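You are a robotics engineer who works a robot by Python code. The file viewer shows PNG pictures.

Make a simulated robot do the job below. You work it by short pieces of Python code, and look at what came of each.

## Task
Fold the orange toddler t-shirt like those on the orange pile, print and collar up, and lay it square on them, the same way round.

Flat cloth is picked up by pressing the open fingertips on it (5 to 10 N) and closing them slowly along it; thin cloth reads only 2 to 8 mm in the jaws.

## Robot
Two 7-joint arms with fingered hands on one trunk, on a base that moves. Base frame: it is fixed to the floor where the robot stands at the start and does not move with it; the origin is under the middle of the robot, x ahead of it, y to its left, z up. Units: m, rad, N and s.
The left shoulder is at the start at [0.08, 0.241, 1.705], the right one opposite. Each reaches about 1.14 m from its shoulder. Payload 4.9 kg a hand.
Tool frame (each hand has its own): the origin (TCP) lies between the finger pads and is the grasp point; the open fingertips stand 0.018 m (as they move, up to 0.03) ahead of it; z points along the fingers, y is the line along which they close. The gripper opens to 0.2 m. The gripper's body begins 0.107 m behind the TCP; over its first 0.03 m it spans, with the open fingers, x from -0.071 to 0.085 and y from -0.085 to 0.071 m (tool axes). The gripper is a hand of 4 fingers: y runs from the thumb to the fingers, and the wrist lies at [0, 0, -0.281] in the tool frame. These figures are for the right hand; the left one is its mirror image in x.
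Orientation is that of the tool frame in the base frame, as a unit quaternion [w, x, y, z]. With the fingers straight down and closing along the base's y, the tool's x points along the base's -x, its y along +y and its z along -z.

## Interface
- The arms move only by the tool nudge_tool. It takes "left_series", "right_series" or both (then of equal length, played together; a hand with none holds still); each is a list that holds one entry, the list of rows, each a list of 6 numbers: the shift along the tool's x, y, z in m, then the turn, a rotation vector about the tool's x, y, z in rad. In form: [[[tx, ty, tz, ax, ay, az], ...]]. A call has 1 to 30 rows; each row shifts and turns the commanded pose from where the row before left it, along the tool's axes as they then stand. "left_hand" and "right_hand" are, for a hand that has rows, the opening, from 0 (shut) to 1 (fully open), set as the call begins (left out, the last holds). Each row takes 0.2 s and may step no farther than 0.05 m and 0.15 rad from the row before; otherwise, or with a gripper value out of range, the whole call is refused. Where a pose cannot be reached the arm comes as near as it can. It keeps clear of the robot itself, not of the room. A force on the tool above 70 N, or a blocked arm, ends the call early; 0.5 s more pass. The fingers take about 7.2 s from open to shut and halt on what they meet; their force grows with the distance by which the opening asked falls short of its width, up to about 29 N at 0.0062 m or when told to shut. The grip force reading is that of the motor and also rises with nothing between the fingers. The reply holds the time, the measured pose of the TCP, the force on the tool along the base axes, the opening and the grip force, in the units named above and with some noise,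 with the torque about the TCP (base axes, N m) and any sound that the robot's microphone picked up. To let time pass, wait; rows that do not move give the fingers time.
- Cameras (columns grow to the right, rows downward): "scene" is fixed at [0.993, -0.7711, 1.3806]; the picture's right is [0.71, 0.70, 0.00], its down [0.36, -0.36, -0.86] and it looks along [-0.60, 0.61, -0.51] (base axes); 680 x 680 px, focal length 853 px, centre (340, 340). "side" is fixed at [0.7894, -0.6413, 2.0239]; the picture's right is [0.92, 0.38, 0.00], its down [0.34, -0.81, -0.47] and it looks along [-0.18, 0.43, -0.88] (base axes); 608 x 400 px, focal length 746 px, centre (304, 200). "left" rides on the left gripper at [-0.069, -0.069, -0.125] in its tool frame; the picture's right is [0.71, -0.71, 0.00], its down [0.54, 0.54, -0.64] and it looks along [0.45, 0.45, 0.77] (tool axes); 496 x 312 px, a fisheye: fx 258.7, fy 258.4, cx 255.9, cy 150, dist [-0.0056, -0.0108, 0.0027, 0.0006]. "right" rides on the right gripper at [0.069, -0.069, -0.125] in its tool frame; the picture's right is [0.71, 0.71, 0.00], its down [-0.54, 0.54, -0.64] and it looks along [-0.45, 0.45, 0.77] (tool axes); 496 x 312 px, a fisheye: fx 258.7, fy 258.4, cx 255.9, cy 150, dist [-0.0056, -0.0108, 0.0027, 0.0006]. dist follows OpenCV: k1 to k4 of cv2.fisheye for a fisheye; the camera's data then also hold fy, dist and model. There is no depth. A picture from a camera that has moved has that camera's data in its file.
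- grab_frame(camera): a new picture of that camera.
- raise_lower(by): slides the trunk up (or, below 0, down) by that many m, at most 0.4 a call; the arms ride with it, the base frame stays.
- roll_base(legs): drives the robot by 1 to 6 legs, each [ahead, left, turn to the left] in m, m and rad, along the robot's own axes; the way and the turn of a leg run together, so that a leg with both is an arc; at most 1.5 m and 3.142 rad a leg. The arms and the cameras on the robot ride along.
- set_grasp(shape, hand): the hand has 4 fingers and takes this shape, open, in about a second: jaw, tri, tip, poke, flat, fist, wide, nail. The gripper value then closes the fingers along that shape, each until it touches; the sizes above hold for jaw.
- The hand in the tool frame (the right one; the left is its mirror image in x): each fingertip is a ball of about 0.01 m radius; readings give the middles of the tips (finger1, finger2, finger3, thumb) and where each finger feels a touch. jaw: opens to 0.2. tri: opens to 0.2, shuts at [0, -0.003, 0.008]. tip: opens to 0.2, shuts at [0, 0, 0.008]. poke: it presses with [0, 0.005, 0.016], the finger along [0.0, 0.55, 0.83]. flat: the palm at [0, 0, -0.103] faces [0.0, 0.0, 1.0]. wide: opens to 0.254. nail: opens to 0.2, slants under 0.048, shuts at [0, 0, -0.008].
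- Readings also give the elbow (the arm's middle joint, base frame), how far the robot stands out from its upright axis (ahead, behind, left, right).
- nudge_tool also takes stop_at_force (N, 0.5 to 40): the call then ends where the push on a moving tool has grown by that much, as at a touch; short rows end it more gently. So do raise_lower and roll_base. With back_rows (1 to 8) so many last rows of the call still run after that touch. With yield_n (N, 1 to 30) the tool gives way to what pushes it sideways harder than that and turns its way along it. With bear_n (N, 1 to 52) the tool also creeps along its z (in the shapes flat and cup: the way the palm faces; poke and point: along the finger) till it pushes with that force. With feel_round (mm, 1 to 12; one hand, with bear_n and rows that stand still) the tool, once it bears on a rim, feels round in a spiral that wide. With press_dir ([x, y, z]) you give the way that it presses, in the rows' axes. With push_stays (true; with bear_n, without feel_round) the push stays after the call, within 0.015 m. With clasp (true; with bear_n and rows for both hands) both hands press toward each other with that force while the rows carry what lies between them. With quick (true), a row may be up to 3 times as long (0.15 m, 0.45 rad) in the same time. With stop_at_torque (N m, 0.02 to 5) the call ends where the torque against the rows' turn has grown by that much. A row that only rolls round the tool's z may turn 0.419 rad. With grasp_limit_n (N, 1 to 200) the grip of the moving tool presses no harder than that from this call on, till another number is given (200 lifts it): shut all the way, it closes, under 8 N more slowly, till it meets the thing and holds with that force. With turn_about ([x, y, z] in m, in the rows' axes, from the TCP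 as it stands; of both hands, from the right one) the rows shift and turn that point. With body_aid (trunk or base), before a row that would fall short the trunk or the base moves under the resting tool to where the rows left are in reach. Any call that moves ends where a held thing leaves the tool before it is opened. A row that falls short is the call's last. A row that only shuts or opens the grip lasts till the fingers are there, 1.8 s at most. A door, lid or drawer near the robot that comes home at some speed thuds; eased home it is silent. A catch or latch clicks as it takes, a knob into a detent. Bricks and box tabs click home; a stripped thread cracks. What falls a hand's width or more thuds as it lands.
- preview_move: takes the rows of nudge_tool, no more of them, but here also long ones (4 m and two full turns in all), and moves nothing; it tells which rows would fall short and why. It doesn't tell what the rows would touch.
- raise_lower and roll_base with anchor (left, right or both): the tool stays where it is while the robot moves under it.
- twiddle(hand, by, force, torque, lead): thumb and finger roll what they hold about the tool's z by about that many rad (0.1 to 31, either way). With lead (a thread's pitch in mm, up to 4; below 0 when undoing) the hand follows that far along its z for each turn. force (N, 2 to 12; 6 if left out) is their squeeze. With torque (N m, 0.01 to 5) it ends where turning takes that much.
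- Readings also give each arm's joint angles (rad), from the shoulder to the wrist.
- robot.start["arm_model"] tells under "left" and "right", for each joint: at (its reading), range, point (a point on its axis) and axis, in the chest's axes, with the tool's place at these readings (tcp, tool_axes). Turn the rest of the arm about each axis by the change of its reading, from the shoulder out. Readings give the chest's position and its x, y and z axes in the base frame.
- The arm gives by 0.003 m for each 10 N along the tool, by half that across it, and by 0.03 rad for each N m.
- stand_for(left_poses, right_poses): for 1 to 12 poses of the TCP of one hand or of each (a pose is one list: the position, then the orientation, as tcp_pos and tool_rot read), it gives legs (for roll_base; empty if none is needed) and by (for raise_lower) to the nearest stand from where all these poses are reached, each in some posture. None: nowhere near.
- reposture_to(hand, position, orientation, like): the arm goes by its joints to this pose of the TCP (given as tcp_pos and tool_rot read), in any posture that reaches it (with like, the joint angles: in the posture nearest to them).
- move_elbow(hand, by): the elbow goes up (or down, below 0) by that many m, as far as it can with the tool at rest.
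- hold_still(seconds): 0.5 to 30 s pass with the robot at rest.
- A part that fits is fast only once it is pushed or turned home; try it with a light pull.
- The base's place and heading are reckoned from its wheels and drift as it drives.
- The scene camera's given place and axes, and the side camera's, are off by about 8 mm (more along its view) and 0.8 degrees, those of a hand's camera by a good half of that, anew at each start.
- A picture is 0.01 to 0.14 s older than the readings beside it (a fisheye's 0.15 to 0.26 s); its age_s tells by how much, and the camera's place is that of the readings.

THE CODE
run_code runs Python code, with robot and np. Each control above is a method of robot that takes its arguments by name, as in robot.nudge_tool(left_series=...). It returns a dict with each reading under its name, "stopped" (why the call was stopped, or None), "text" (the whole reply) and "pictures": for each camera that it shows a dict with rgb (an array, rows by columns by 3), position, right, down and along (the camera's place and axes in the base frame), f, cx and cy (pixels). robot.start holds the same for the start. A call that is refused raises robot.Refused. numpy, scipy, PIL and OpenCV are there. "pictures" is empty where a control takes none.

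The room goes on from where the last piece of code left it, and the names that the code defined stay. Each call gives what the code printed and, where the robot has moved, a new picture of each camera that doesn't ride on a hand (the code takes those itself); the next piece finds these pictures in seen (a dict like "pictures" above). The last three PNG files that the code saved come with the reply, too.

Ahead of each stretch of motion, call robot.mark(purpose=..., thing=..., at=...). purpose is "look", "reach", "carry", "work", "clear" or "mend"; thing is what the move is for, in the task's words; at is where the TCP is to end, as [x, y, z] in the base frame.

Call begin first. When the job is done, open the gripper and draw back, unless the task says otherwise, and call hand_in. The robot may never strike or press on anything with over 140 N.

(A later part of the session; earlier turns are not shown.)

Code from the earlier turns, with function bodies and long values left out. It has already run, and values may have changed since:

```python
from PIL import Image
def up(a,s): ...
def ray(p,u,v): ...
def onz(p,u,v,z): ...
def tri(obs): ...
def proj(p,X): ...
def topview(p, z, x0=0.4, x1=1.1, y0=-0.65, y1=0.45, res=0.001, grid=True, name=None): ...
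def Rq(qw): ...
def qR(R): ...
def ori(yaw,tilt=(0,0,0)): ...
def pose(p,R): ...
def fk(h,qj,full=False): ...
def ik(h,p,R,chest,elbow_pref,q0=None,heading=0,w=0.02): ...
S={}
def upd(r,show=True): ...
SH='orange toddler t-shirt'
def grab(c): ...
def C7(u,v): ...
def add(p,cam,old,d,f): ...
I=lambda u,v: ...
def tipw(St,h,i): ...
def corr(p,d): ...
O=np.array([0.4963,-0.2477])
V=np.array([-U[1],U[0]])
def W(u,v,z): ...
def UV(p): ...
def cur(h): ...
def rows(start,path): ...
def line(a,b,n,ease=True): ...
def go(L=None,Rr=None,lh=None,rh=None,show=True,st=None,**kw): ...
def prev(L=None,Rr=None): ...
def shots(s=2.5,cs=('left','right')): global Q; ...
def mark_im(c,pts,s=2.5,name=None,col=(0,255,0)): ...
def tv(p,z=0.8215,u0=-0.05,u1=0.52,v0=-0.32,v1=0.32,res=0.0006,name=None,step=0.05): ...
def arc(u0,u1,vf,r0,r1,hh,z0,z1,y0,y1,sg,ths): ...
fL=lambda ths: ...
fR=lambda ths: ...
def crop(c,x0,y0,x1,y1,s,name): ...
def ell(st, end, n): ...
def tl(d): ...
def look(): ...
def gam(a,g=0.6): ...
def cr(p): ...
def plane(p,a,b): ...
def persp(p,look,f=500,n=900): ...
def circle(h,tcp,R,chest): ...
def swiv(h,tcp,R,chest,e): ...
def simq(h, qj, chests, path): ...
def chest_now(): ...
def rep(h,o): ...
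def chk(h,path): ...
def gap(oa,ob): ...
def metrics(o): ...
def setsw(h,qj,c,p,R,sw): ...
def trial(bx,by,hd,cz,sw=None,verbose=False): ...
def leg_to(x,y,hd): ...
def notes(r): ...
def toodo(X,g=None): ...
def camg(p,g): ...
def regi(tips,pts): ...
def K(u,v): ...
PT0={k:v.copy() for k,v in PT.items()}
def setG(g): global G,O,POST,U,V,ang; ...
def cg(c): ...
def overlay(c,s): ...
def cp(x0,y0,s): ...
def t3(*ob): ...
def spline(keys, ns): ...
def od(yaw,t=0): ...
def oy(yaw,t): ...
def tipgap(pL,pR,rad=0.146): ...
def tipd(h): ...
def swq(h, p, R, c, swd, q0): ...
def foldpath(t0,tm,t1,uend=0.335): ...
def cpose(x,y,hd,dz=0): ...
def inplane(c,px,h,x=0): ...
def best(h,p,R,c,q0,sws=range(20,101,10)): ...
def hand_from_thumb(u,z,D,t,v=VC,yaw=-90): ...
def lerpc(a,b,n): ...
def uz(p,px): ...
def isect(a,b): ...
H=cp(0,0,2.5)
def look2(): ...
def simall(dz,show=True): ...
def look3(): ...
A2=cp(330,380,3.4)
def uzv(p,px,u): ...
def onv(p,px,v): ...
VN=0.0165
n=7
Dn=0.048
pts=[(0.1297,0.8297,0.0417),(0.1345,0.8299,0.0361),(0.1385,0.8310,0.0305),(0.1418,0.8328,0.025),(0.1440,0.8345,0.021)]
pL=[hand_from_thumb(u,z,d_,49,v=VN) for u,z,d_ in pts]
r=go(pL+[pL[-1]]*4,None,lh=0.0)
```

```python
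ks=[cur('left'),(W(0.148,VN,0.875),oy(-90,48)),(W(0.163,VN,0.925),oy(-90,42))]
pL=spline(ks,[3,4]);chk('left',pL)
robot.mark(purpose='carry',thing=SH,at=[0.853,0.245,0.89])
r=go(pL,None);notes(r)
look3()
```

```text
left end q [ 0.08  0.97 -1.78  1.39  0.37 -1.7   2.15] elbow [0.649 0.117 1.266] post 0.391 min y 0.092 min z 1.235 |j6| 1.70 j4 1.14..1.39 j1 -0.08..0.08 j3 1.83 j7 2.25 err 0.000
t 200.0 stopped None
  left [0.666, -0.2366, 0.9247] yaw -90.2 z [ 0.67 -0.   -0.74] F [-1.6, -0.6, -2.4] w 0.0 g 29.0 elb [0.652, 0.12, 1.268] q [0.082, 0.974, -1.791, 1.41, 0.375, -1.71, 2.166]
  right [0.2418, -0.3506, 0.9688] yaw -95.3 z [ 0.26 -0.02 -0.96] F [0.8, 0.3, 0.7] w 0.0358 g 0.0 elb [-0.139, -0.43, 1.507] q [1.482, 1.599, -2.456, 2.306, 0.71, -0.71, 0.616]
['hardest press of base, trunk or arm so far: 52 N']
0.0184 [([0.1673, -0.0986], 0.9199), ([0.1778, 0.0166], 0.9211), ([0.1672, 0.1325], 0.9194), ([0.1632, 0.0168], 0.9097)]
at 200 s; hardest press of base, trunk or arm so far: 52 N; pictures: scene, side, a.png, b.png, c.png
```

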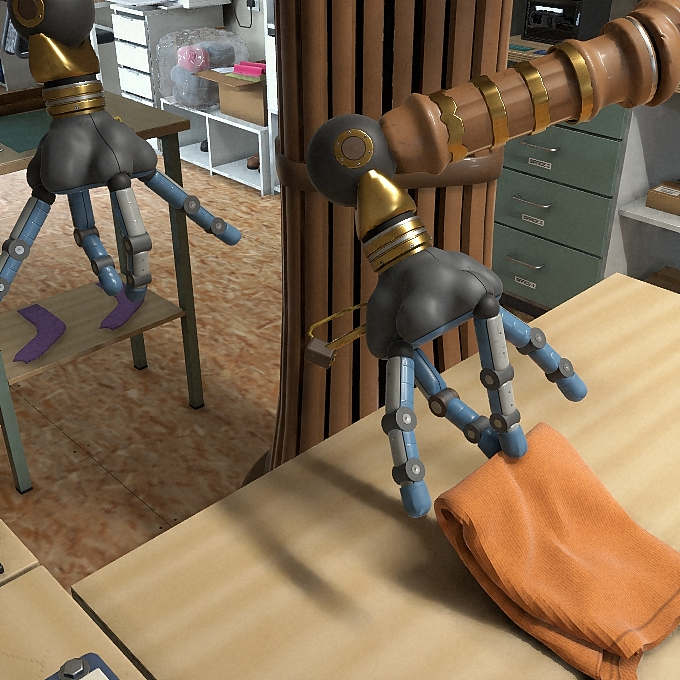

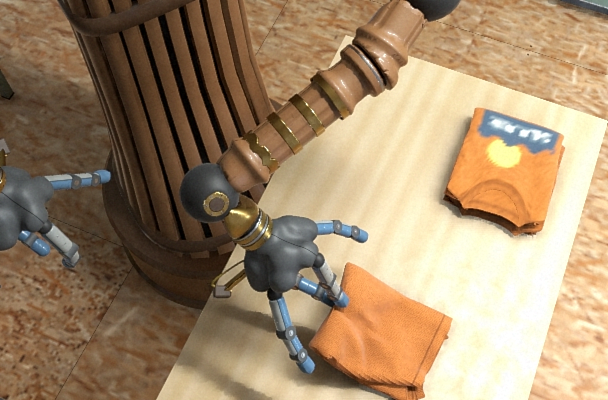

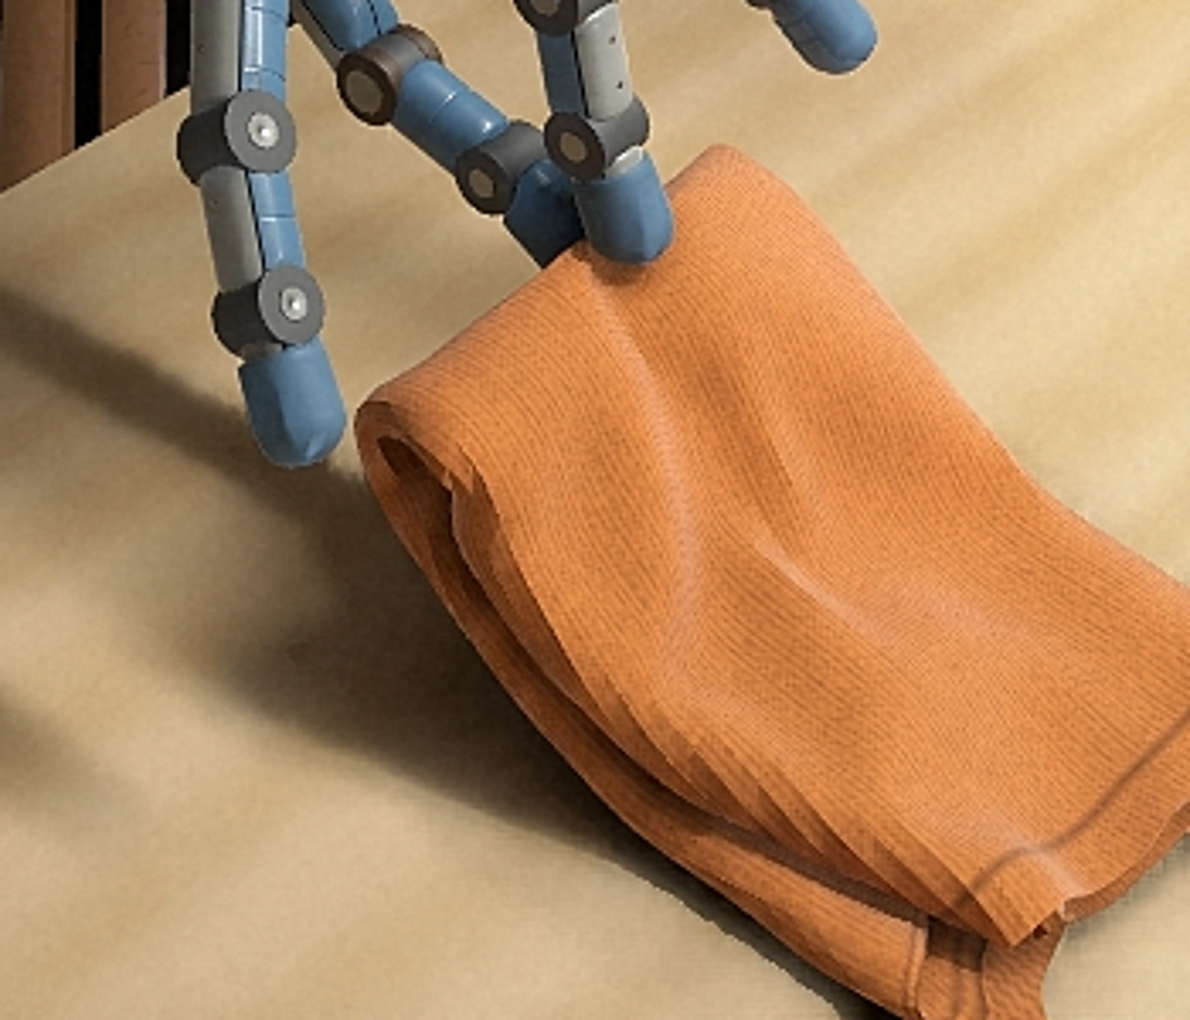

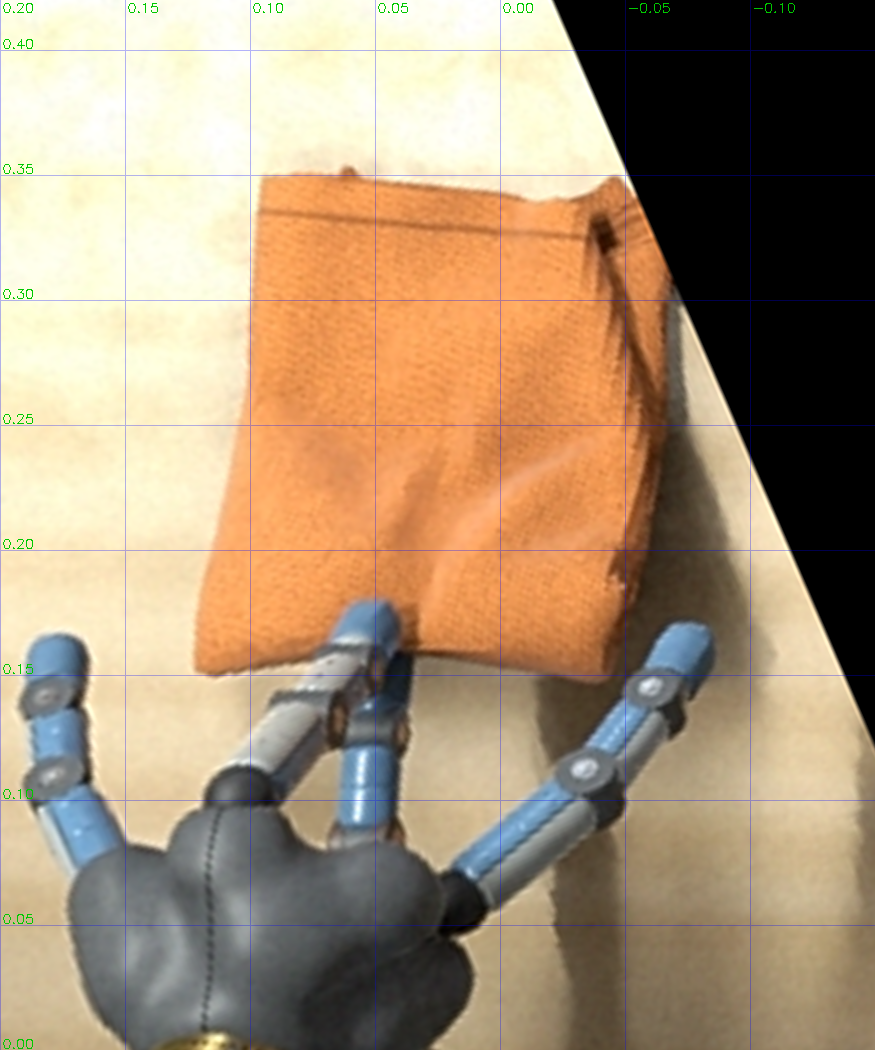

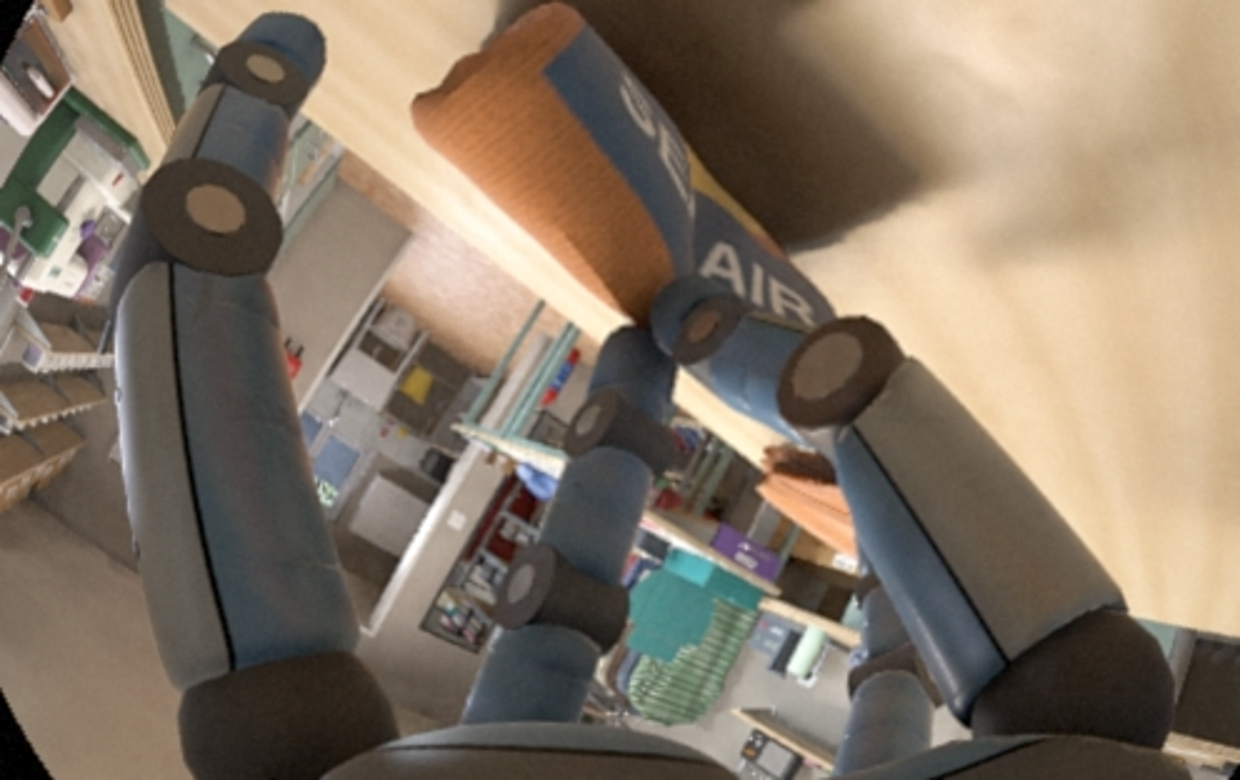

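```python
PC=toodo(np.array([0.853,0.143,0.857]));print(PC,[ (k,toodo(PT0[k]).round(4)) for k in('pFn','pFf','pCn','pCf','pLn','pLf')])
ks=[cur('left'),(W(0.215,VN,1.0),oy(-90,28)),(W(0.285,VN+0.005,1.068),oy(-88,10)),(np.array([0.83,-0.15,1.09]),oy(-48,0)),(np.array([0.85,-0.055,1.09]),oy(1,-10))]
pL=spline(ks,[5,6,8,9]);oL=chk('left',pL)
print(max(np.linalg.norm(r_[3:]) for r_ in rows(cur('left'),pL)))
t=robot.preview_move(left_series=[rows(cur('left'),pL)])['text'];print(t[:200])
assert 'every row is in reach' in t
r=go(pL,None);notes(r)
shots(cs=());print(tipd('left'))
crop('scene',380,100,680,680,1.9,'a.png');crop('side',330,30,608,330,4,'b.png');up(Q['left']['rgb'],2.5).save('c.png')
```

```text
[0.85047074 0.14534161 0.857     ] [('pFn', array([0.7618, 0.2525, 0.8563])), ('pFf', array([0.9296, 0.2567, 0.8564])), ('pCn', array([0.8064, 0.0344, 0.8577])), ('pCf', array([0.9073, 0.0417, 0.8505])), ('pLn', array([0.8089, 0.0426, 0.8214])), ('pLf', array([0.9048, 0.0322, 0.833 ]))]
left end q [ 0.78  0.8  -1.16  1.73  0.85 -1.81  2.86] elbow [0.701 0.356 1.228] post 0.393 min y 0.116 min z 1.228 |j6| 1.81 j4 1.36..1.73 j1 0.07..0.78 j3 1.79 j7 2.86 err 0.000
0.09686235724653941
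every row is in reach
left fingertips at the last pose, as now bent (base frame): [[0.965, -0.053, 1.084], [0.85, -0.048, 1.077], [0.734, -0.057, 1.084], [0.85, -0.065, 1.081]]
t 208.9 stopped None
  left [0.8496, -0.0539, 1.09] yaw 1.1 z [-0.   -0.18 -0.98] F [2.0, 10.6, -3.2] w 0.0 g 28.6 elb [0.7, 0.361, 1.228] q [0.798, 0.801, -1.162, 1.751, 0.859, -1.815, 2.869]
  right [0.2415, -0.3506, 0.9688] yaw -95.3 z [ 0.26 -0.02 -0.96] F [1.1, 0.3, -0.2] w 0.0358 g 0.0 elb [-0.14, -0.429, 1.508] q [1.482, 1.599, -2.457, 2.302, 0.712, -0.705, 0.613]
['hardest press of base, trunk or arm so far: 52 N']
0.0174
at 209 s; hardest press of base, trunk or arm so far: 52 N; pictures: scene, side, a.png, b.png, c.png
```

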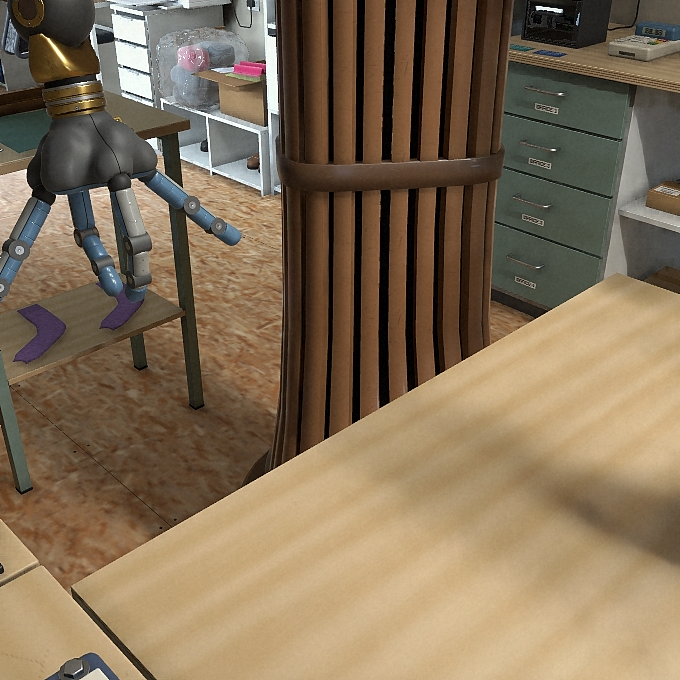

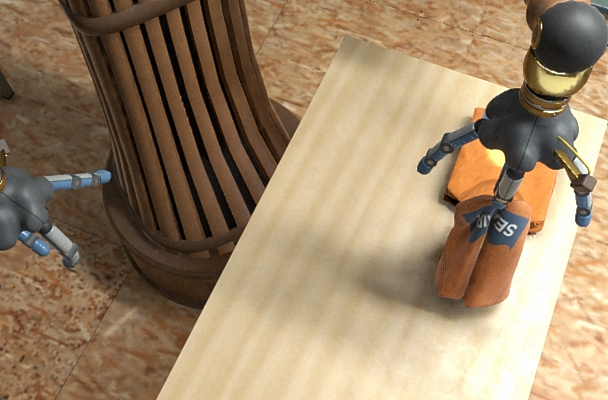

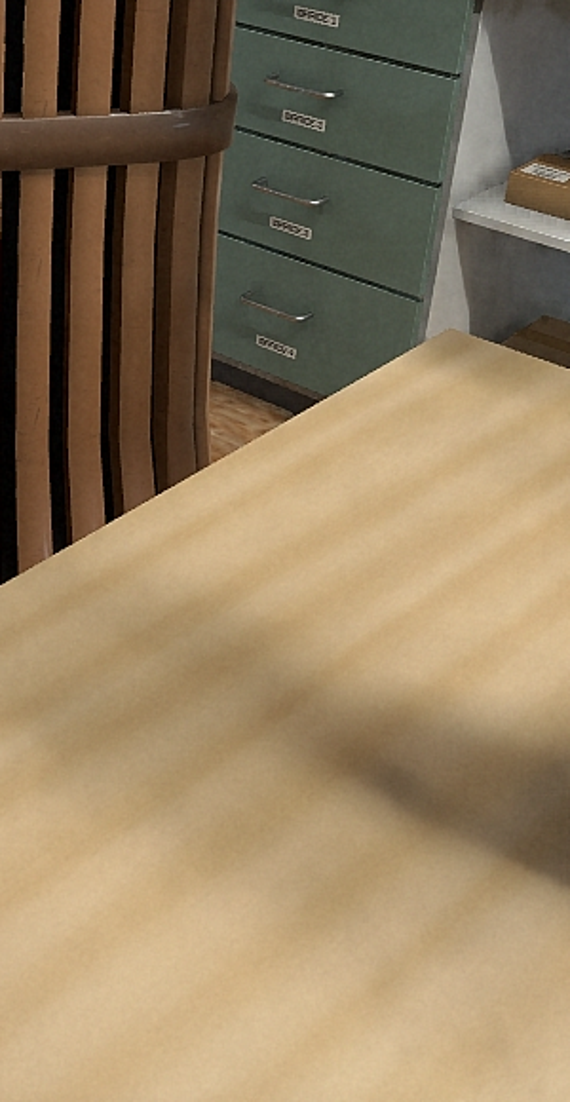

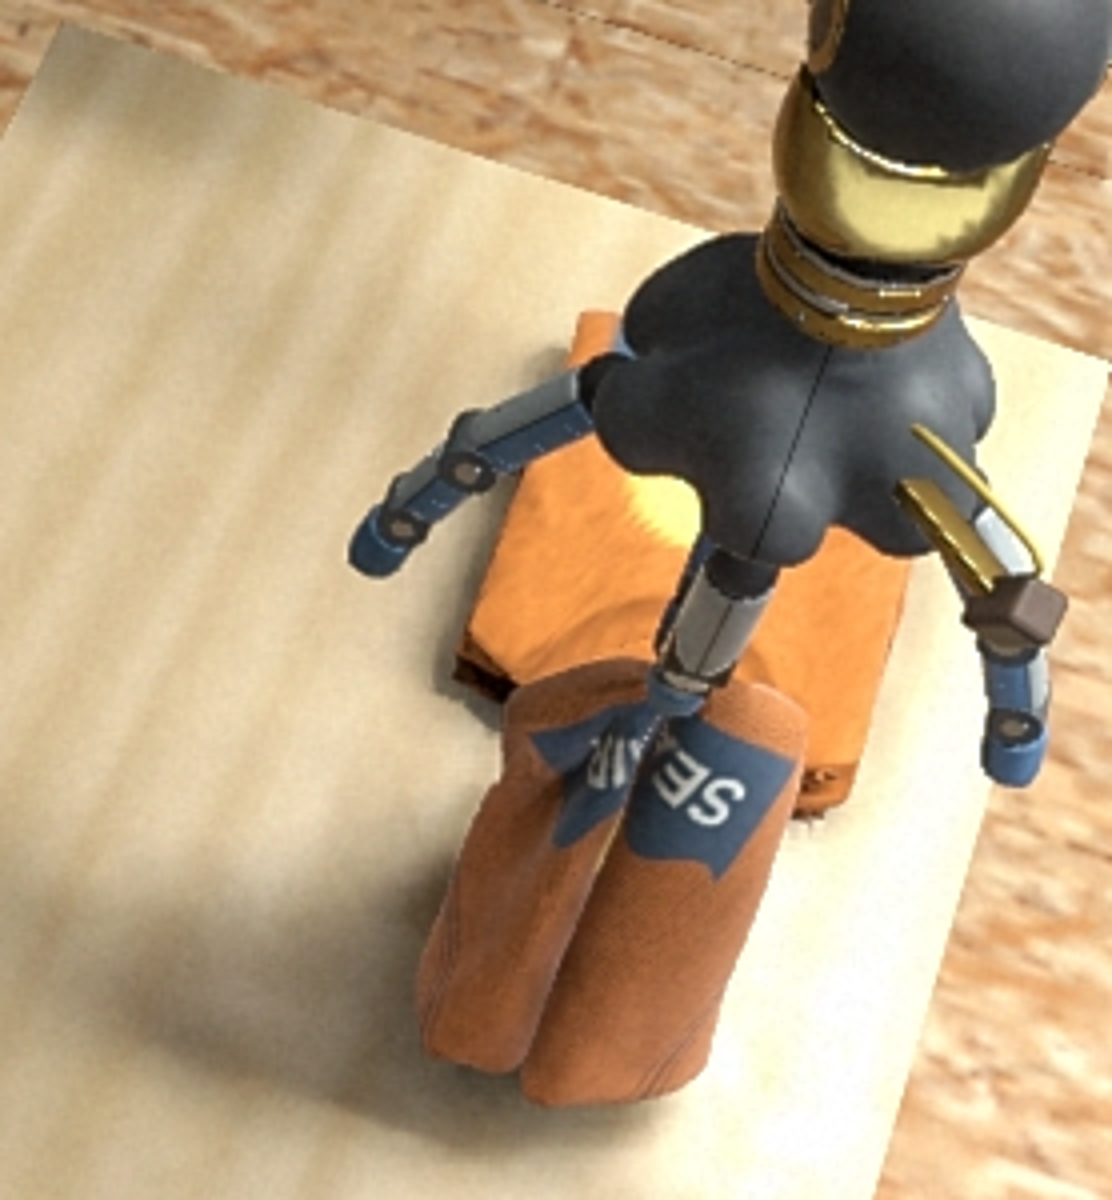

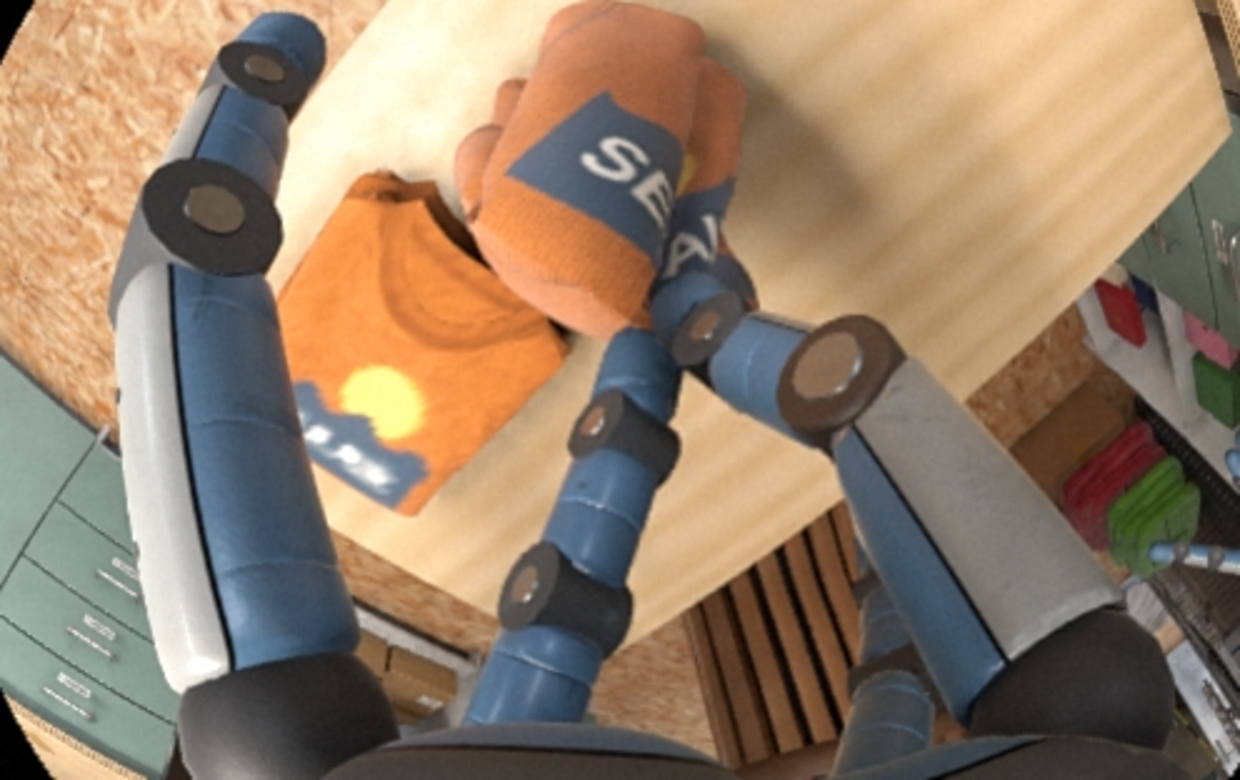

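```python
shots(cs=())
print(proj(Q['right'],[[0.85,-0.055,1.08],[0.85,-0.055,0.85]]))
up(Q['right']['rgb'],2.5).save('a.png')
g_=lambda im,p=0.7:np.clip((im/255.)**p*255,0,255).astype(np.uint8)
up(g_(Q['side']['rgb'][180:325,415:560]),7).save('b.png');up(Q['left']['rgb'][0:160,160:330],6).save('c.png')
B2=cp(330,30,4)
for px in[(425,1045),(520,1075),(540,1105),(705,1085),(505,700),(805,715)]:
    o,d=ray(Q['side'],*B2(*px));print(px,[(y,(o+d*(y-o[1])/d[1])[[0,2]].round(3).tolist()) for y in(-0.05,-0.075,-0.10)])
```

```text
[[540.44548675 190.85827523]
 [493.8074305  119.05287082]]
(425, 1045) [(-0.05, [0.814, 0.666]), (-0.075, [0.813, 0.724]), (-0.1, [0.812, 0.782])]
(520, 1075) [(-0.05, [0.86, 0.673]), (-0.075, [0.858, 0.731]), (-0.1, [0.855, 0.789])]
(540, 1105) [(-0.05, [0.875, 0.648]), (-0.075, [0.872, 0.707]), (-0.1, [0.869, 0.766])]
(705, 1085) [(-0.05, [0.936, 0.739]), (-0.075, [0.93, 0.794]), (-0.1, [0.924, 0.849])]
(505, 700) [(-0.05, [0.793, 1.008]), (-0.075, [0.793, 1.051]), (-0.1, [0.794, 1.095])]
(805, 715) [(-0.05, [0.895, 1.071]), (-0.075, [0.89, 1.112]), (-0.1, [0.886, 1.153])]
at 210 s; hardest press of base, trunk or arm so far: 52 N; pictures: a.png, b.png, c.png
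```

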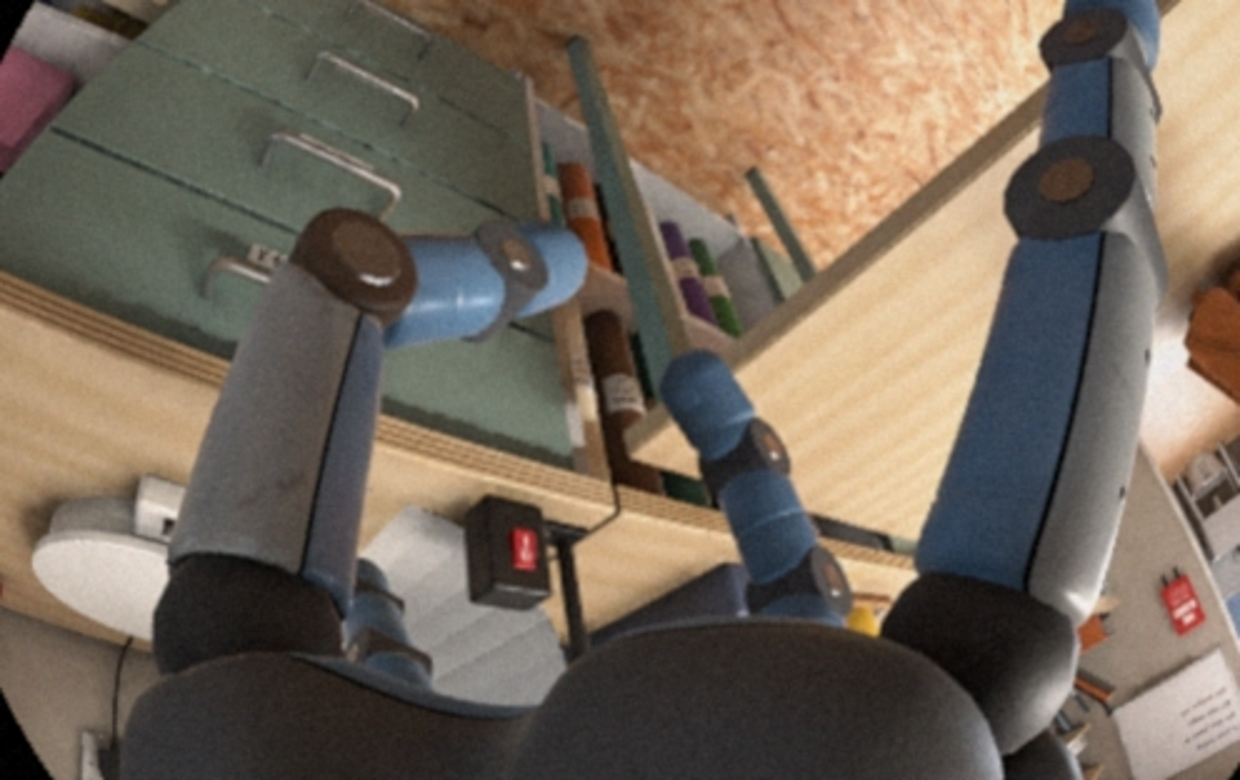

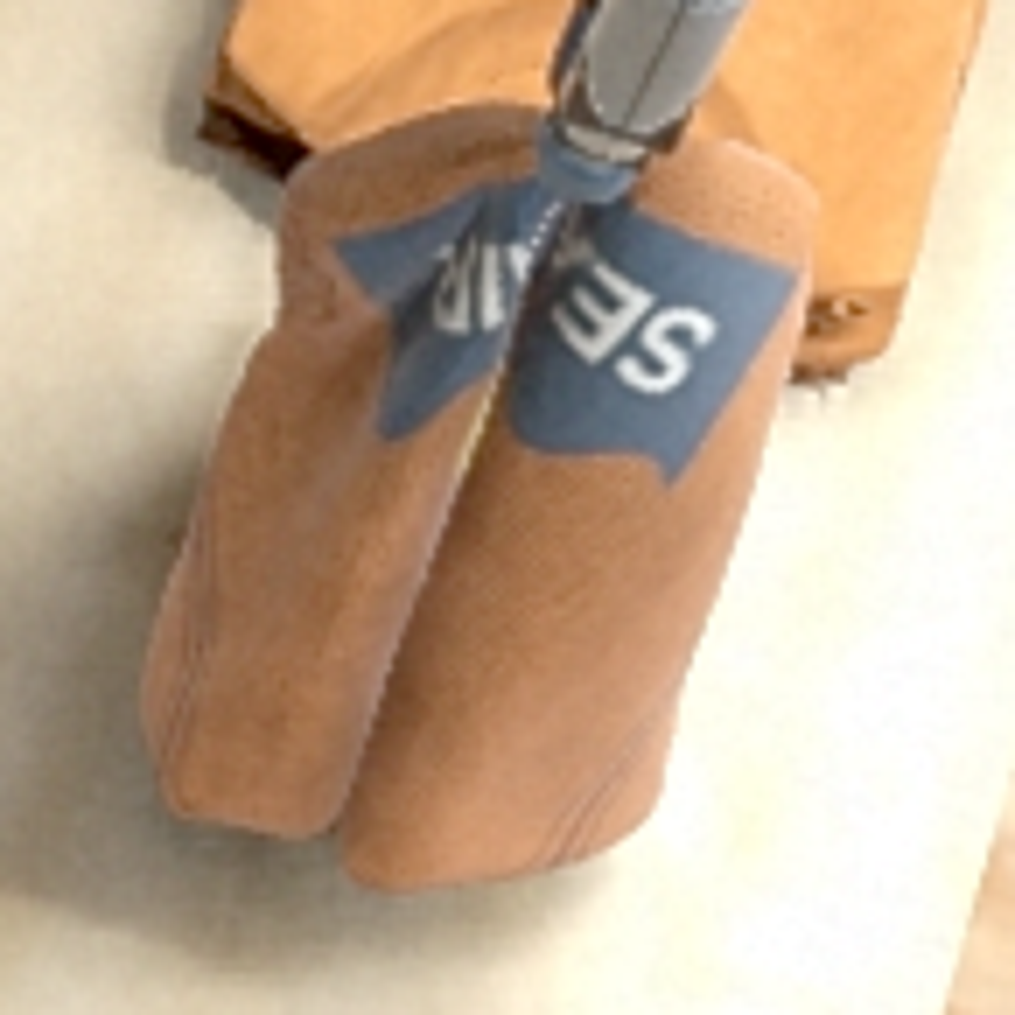

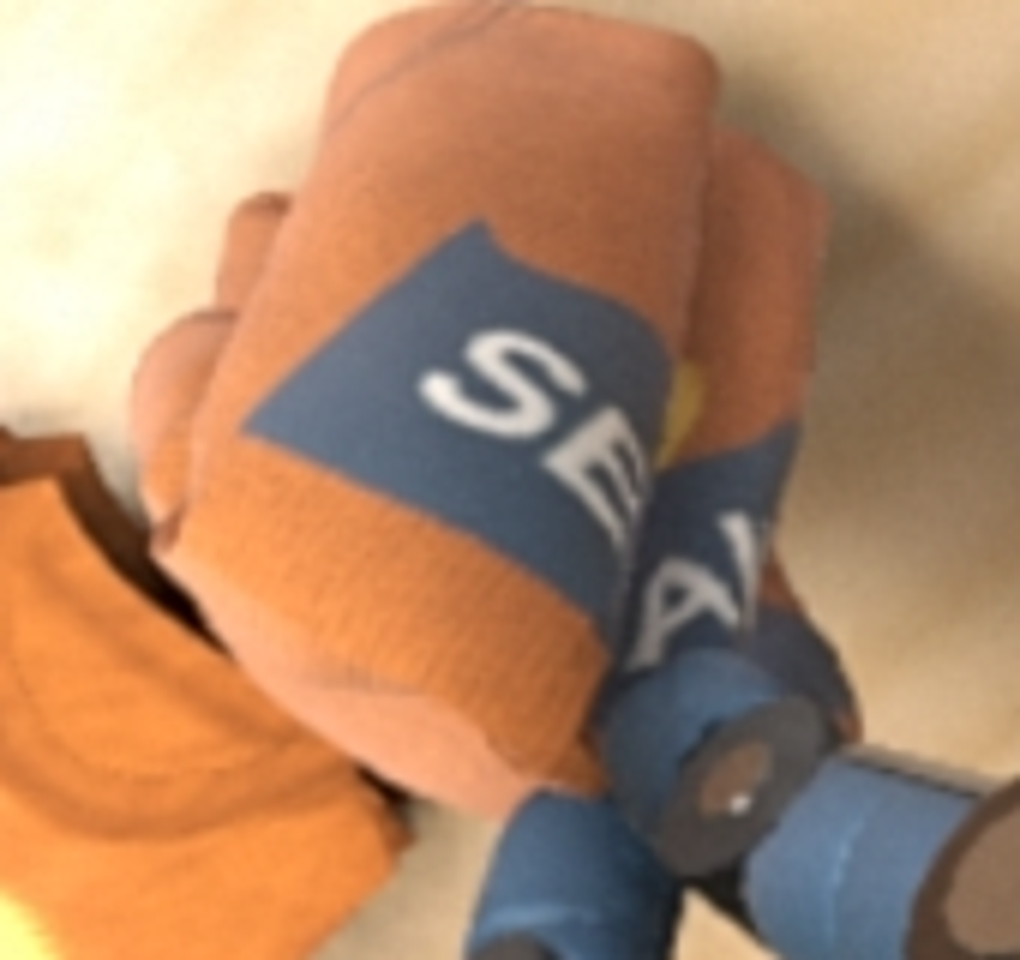

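```python
def PX(y): return 0.8457-0.04*(y-0.2546)
def LP(y,z,t,dx=0,yaw=2): return (np.array([PX(y)+dx,y,z]),oy(yaw,t))
ks=[cur('left'),LP(-0.02,1.062,-22,-0.004),LP(0.02,1.025,-33,-0.003),LP(0.065,0.975,-43,-0.002),LP(0.115,0.938,-50)]
pL=spline(ks,[4,4,4,5]);oL=chk('left',pL);print(np.array([x[0] for x in oL[::3]]).round(2))
t=robot.preview_move(left_series=[rows(cur('left'),pL)])['text'];print(t[:200])
assert 'every row is in reach' in t
r=go(pL,None);notes(r)
def tvp(name='b.png',z=0.862): return tv(Q['side'],z=z,u0=0.18,u1=0.52,v0=0.08,v1=0.60,res=0.0005,name=name)
def look4():
    shots(cs=());print(tipd('left'),[tipw(S,'left',i).round(4).tolist() for i in range(4)])
    crop('side',400,60,608,310,4.5,'a.png');tvp();up(Q['left']['rgb'],2.5).save('c.png')
look4()
```

```text
left end q [ 1.78  0.16 -1.31  1.7   1.   -1.51  1.85] elbow [0.437 0.405 1.087] post 0.750 min y 0.358 min z 1.087 |j6| 1.81 j4 1.70..1.87 j1 0.79..1.78 j3 1.32 j7 2.87 err 0.000
[[ 0.79  0.8  -1.16  1.73  0.86 -1.81  2.87]
 [ 0.95  0.68 -1.19  1.82  0.83 -1.7   2.76]
 [ 1.14  0.55 -1.22  1.87  0.83 -1.6   2.6 ]
 [ 1.35  0.4  -1.27  1.86  0.86 -1.52  2.39]
 [ 1.57  0.26 -1.31  1.8   0.91 -1.48  2.13]
 [ 1.71  0.19 -1.32  1.75  0.96 -1.49  1.95]]
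every row is in reach
left fingertips at the last pose, as now bent (base frame): [[0.967, 0.114, 0.935], [0.85, 0.111, 0.926], [0.736, 0.107, 0.934], [0.852, 0.099, 0.939]]
t 214.3 stopped None
  left [0.8518, 0.1148, 0.9383] yaw 1.4 z [ 0.03 -0.76 -0.65] F [-1.6, 1.5, -0.9] w 0.0 g 29.0 elb [0.432, 0.379, 1.083] q [1.583, 0.096, -1.045, 1.712, 0.941, -1.573, 1.808]
  right [0.2416, -0.3508, 0.9686] yaw -95.3 z [ 0.26 -0.02 -0.96] F [0.8, -0.8, -0.5] w 0.0358 g 0.1 elb [-0.139, -0.43, 1.507] q [1.478, 1.6, -2.456, 2.3, 0.716, -0.705, 0.613]
['hardest press of base, trunk or arm so far: 52 N']
0.0174 [[0.9672, 0.1136, 0.9354], [0.8504, 0.1101, 0.9258], [0.7362, 0.1057, 0.9345], [0.8527, 0.0987, 0.9388]]
at 214 s; hardest press of base, trunk or arm so far: 52 N; pictures: scene, side, a.png, b.png, c.png
```

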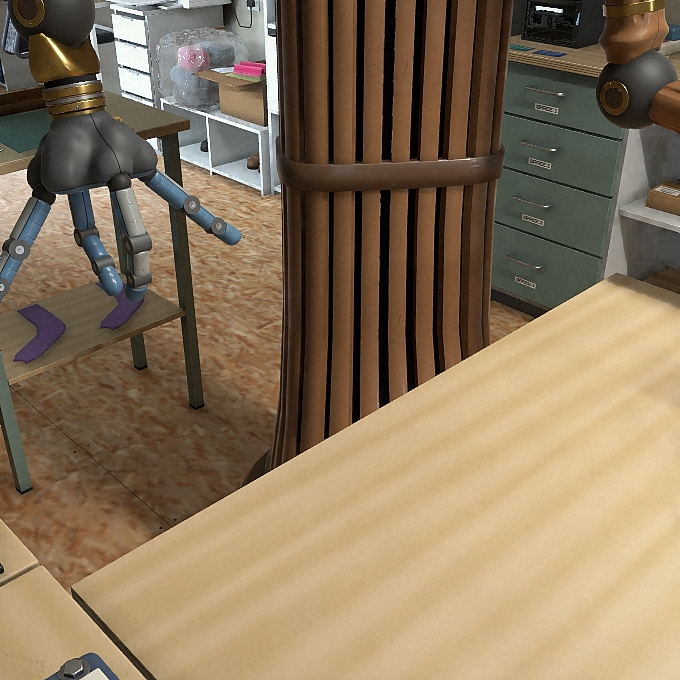

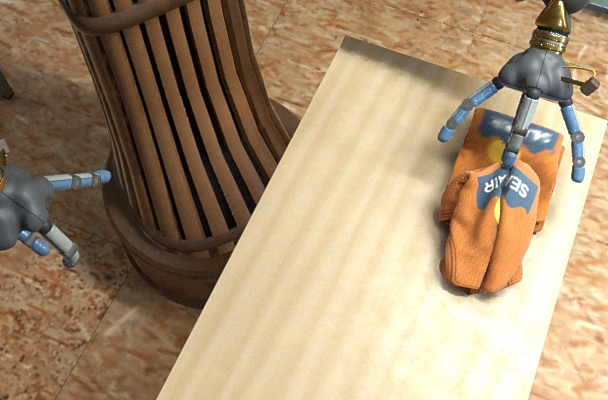

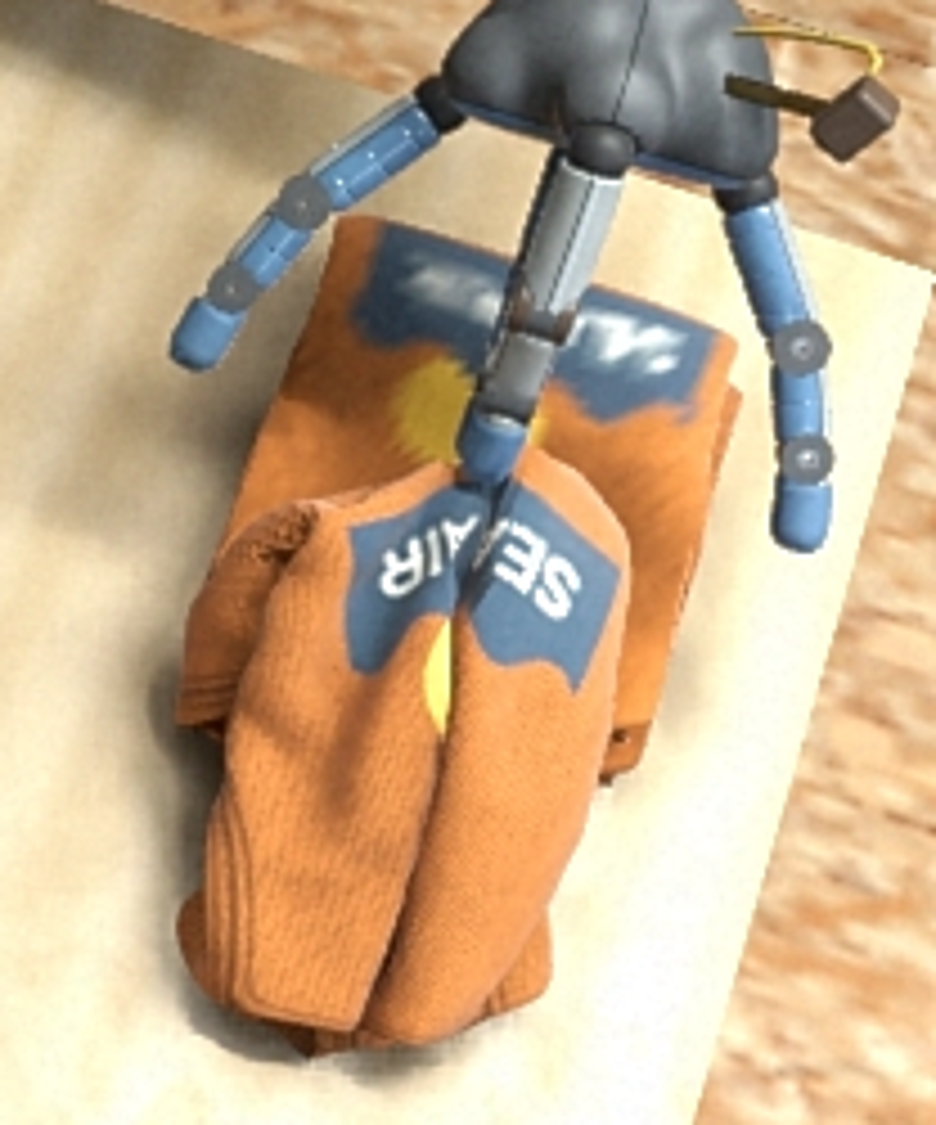

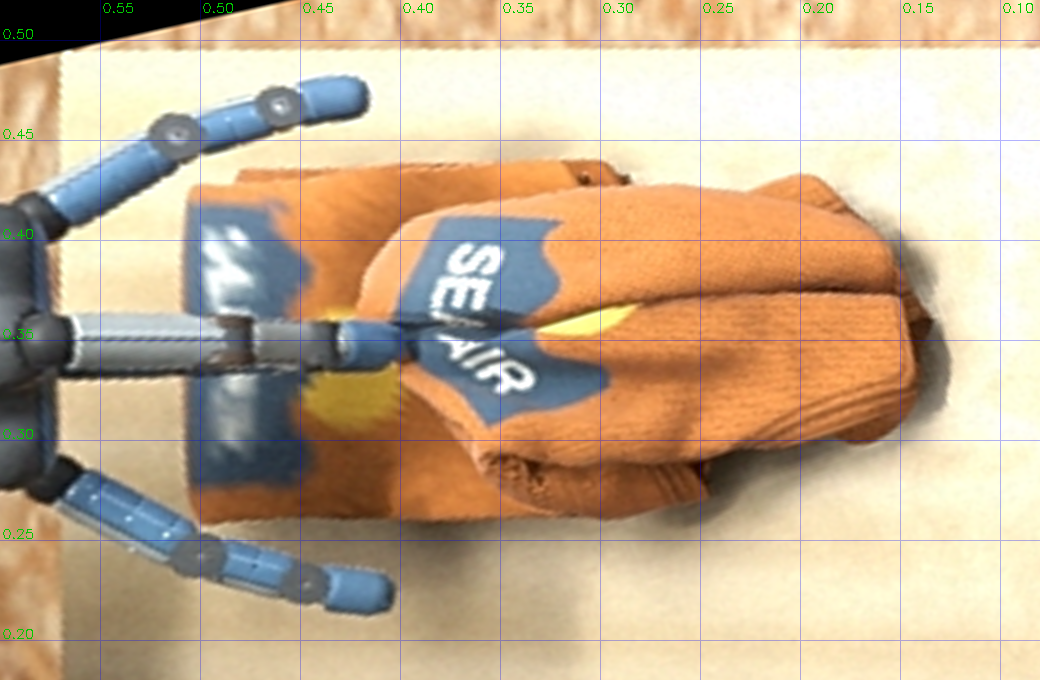

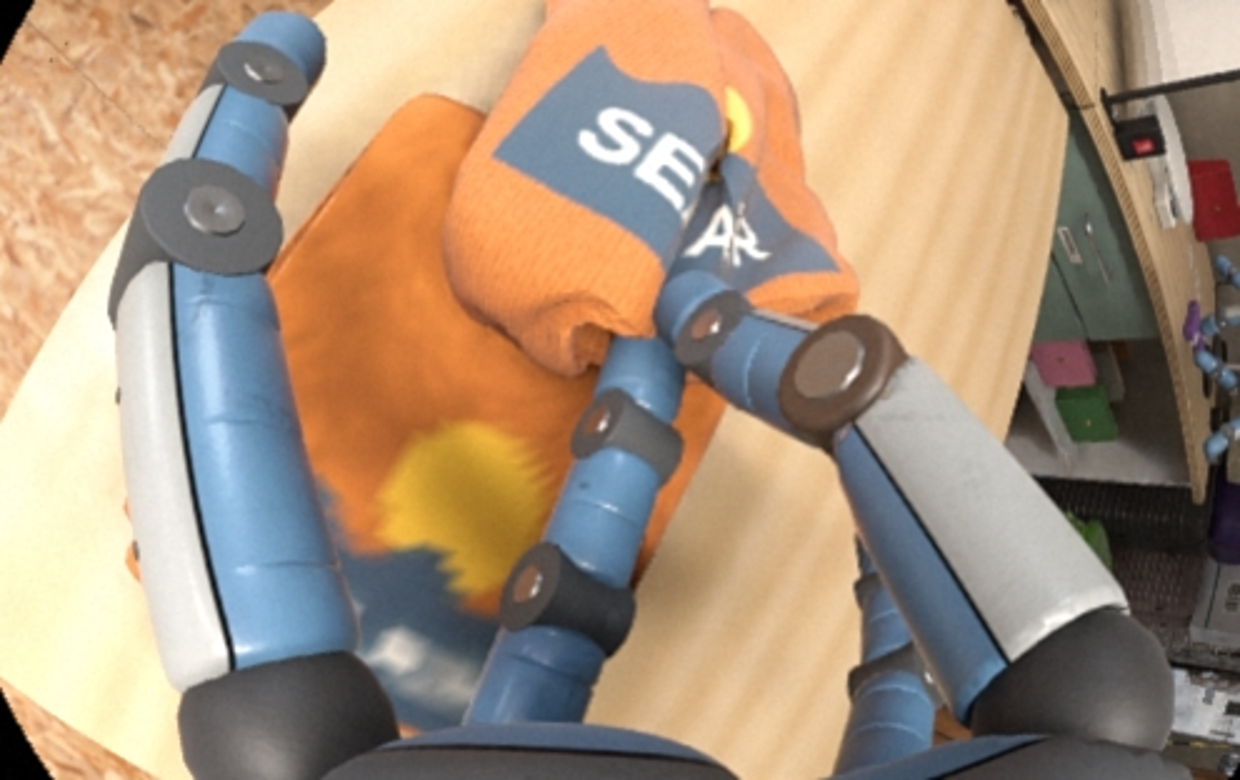

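```python
ks=[cur('left'),LP(0.17,0.905,-54),LP(0.225,0.892,-55),LP(0.28,0.886,-55)]
pL=spline(ks,[5,4,5]);oL=chk('left',pL)
t=robot.preview_move(left_series=[rows(cur('left'),pL)])['text'];print(t[:200])
assert 'every row is in reach' in t
r=go(pL,None);notes(r)
look4()
```

```text
left end q [ 1.77  0.15 -0.91  1.48  1.07 -1.72  1.47] elbow [0.435 0.417 1.088] post 1.000 min y 0.379 min z 1.083 |j6| 1.72 j4 1.48..1.70 j1 1.58..1.77 j3 1.05 j7 1.81 err 0.000
every row is in reach
left fingertips at the last pose, as now bent (base frame): [[0.959, 0.279, 0.882], [0.843, 0.275, 0.874], [0.729, 0.271, 0.882], [0.845, 0.264, 0.887]]
t 217.6 stopped None
  left [0.8444, 0.2808, 0.8854] yaw 2.3 z [ 0.03 -0.82 -0.57] F [-2.0, 1.1, -1.1] w 0.0 g 28.8 elb [0.438, 0.404, 1.087] q [1.604, 0.124, -0.703, 1.478, 1.031, -1.758, 1.443]
  right [0.2418, -0.3503, 0.9689] yaw -95.3 z [ 0.26 -0.02 -0.96] F [0.9, -0.6, -0.5] w 0.0358 g 0.0 elb [-0.138, -0.43, 1.508] q [1.478, 1.599, -2.456, 2.299, 0.716, -0.705, 0.613]
['hardest press of base, trunk or arm so far: 52 N']
0.0174 [[0.9598, 0.2796, 0.8819], [0.8429, 0.275, 0.8734], [0.7289, 0.2711, 0.8832], [0.8454, 0.2648, 0.8874]]
at 218 s; hardest press of base, trunk or arm so far: 52 N; pictures: scene, side, a.png, b.png, c.png
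```

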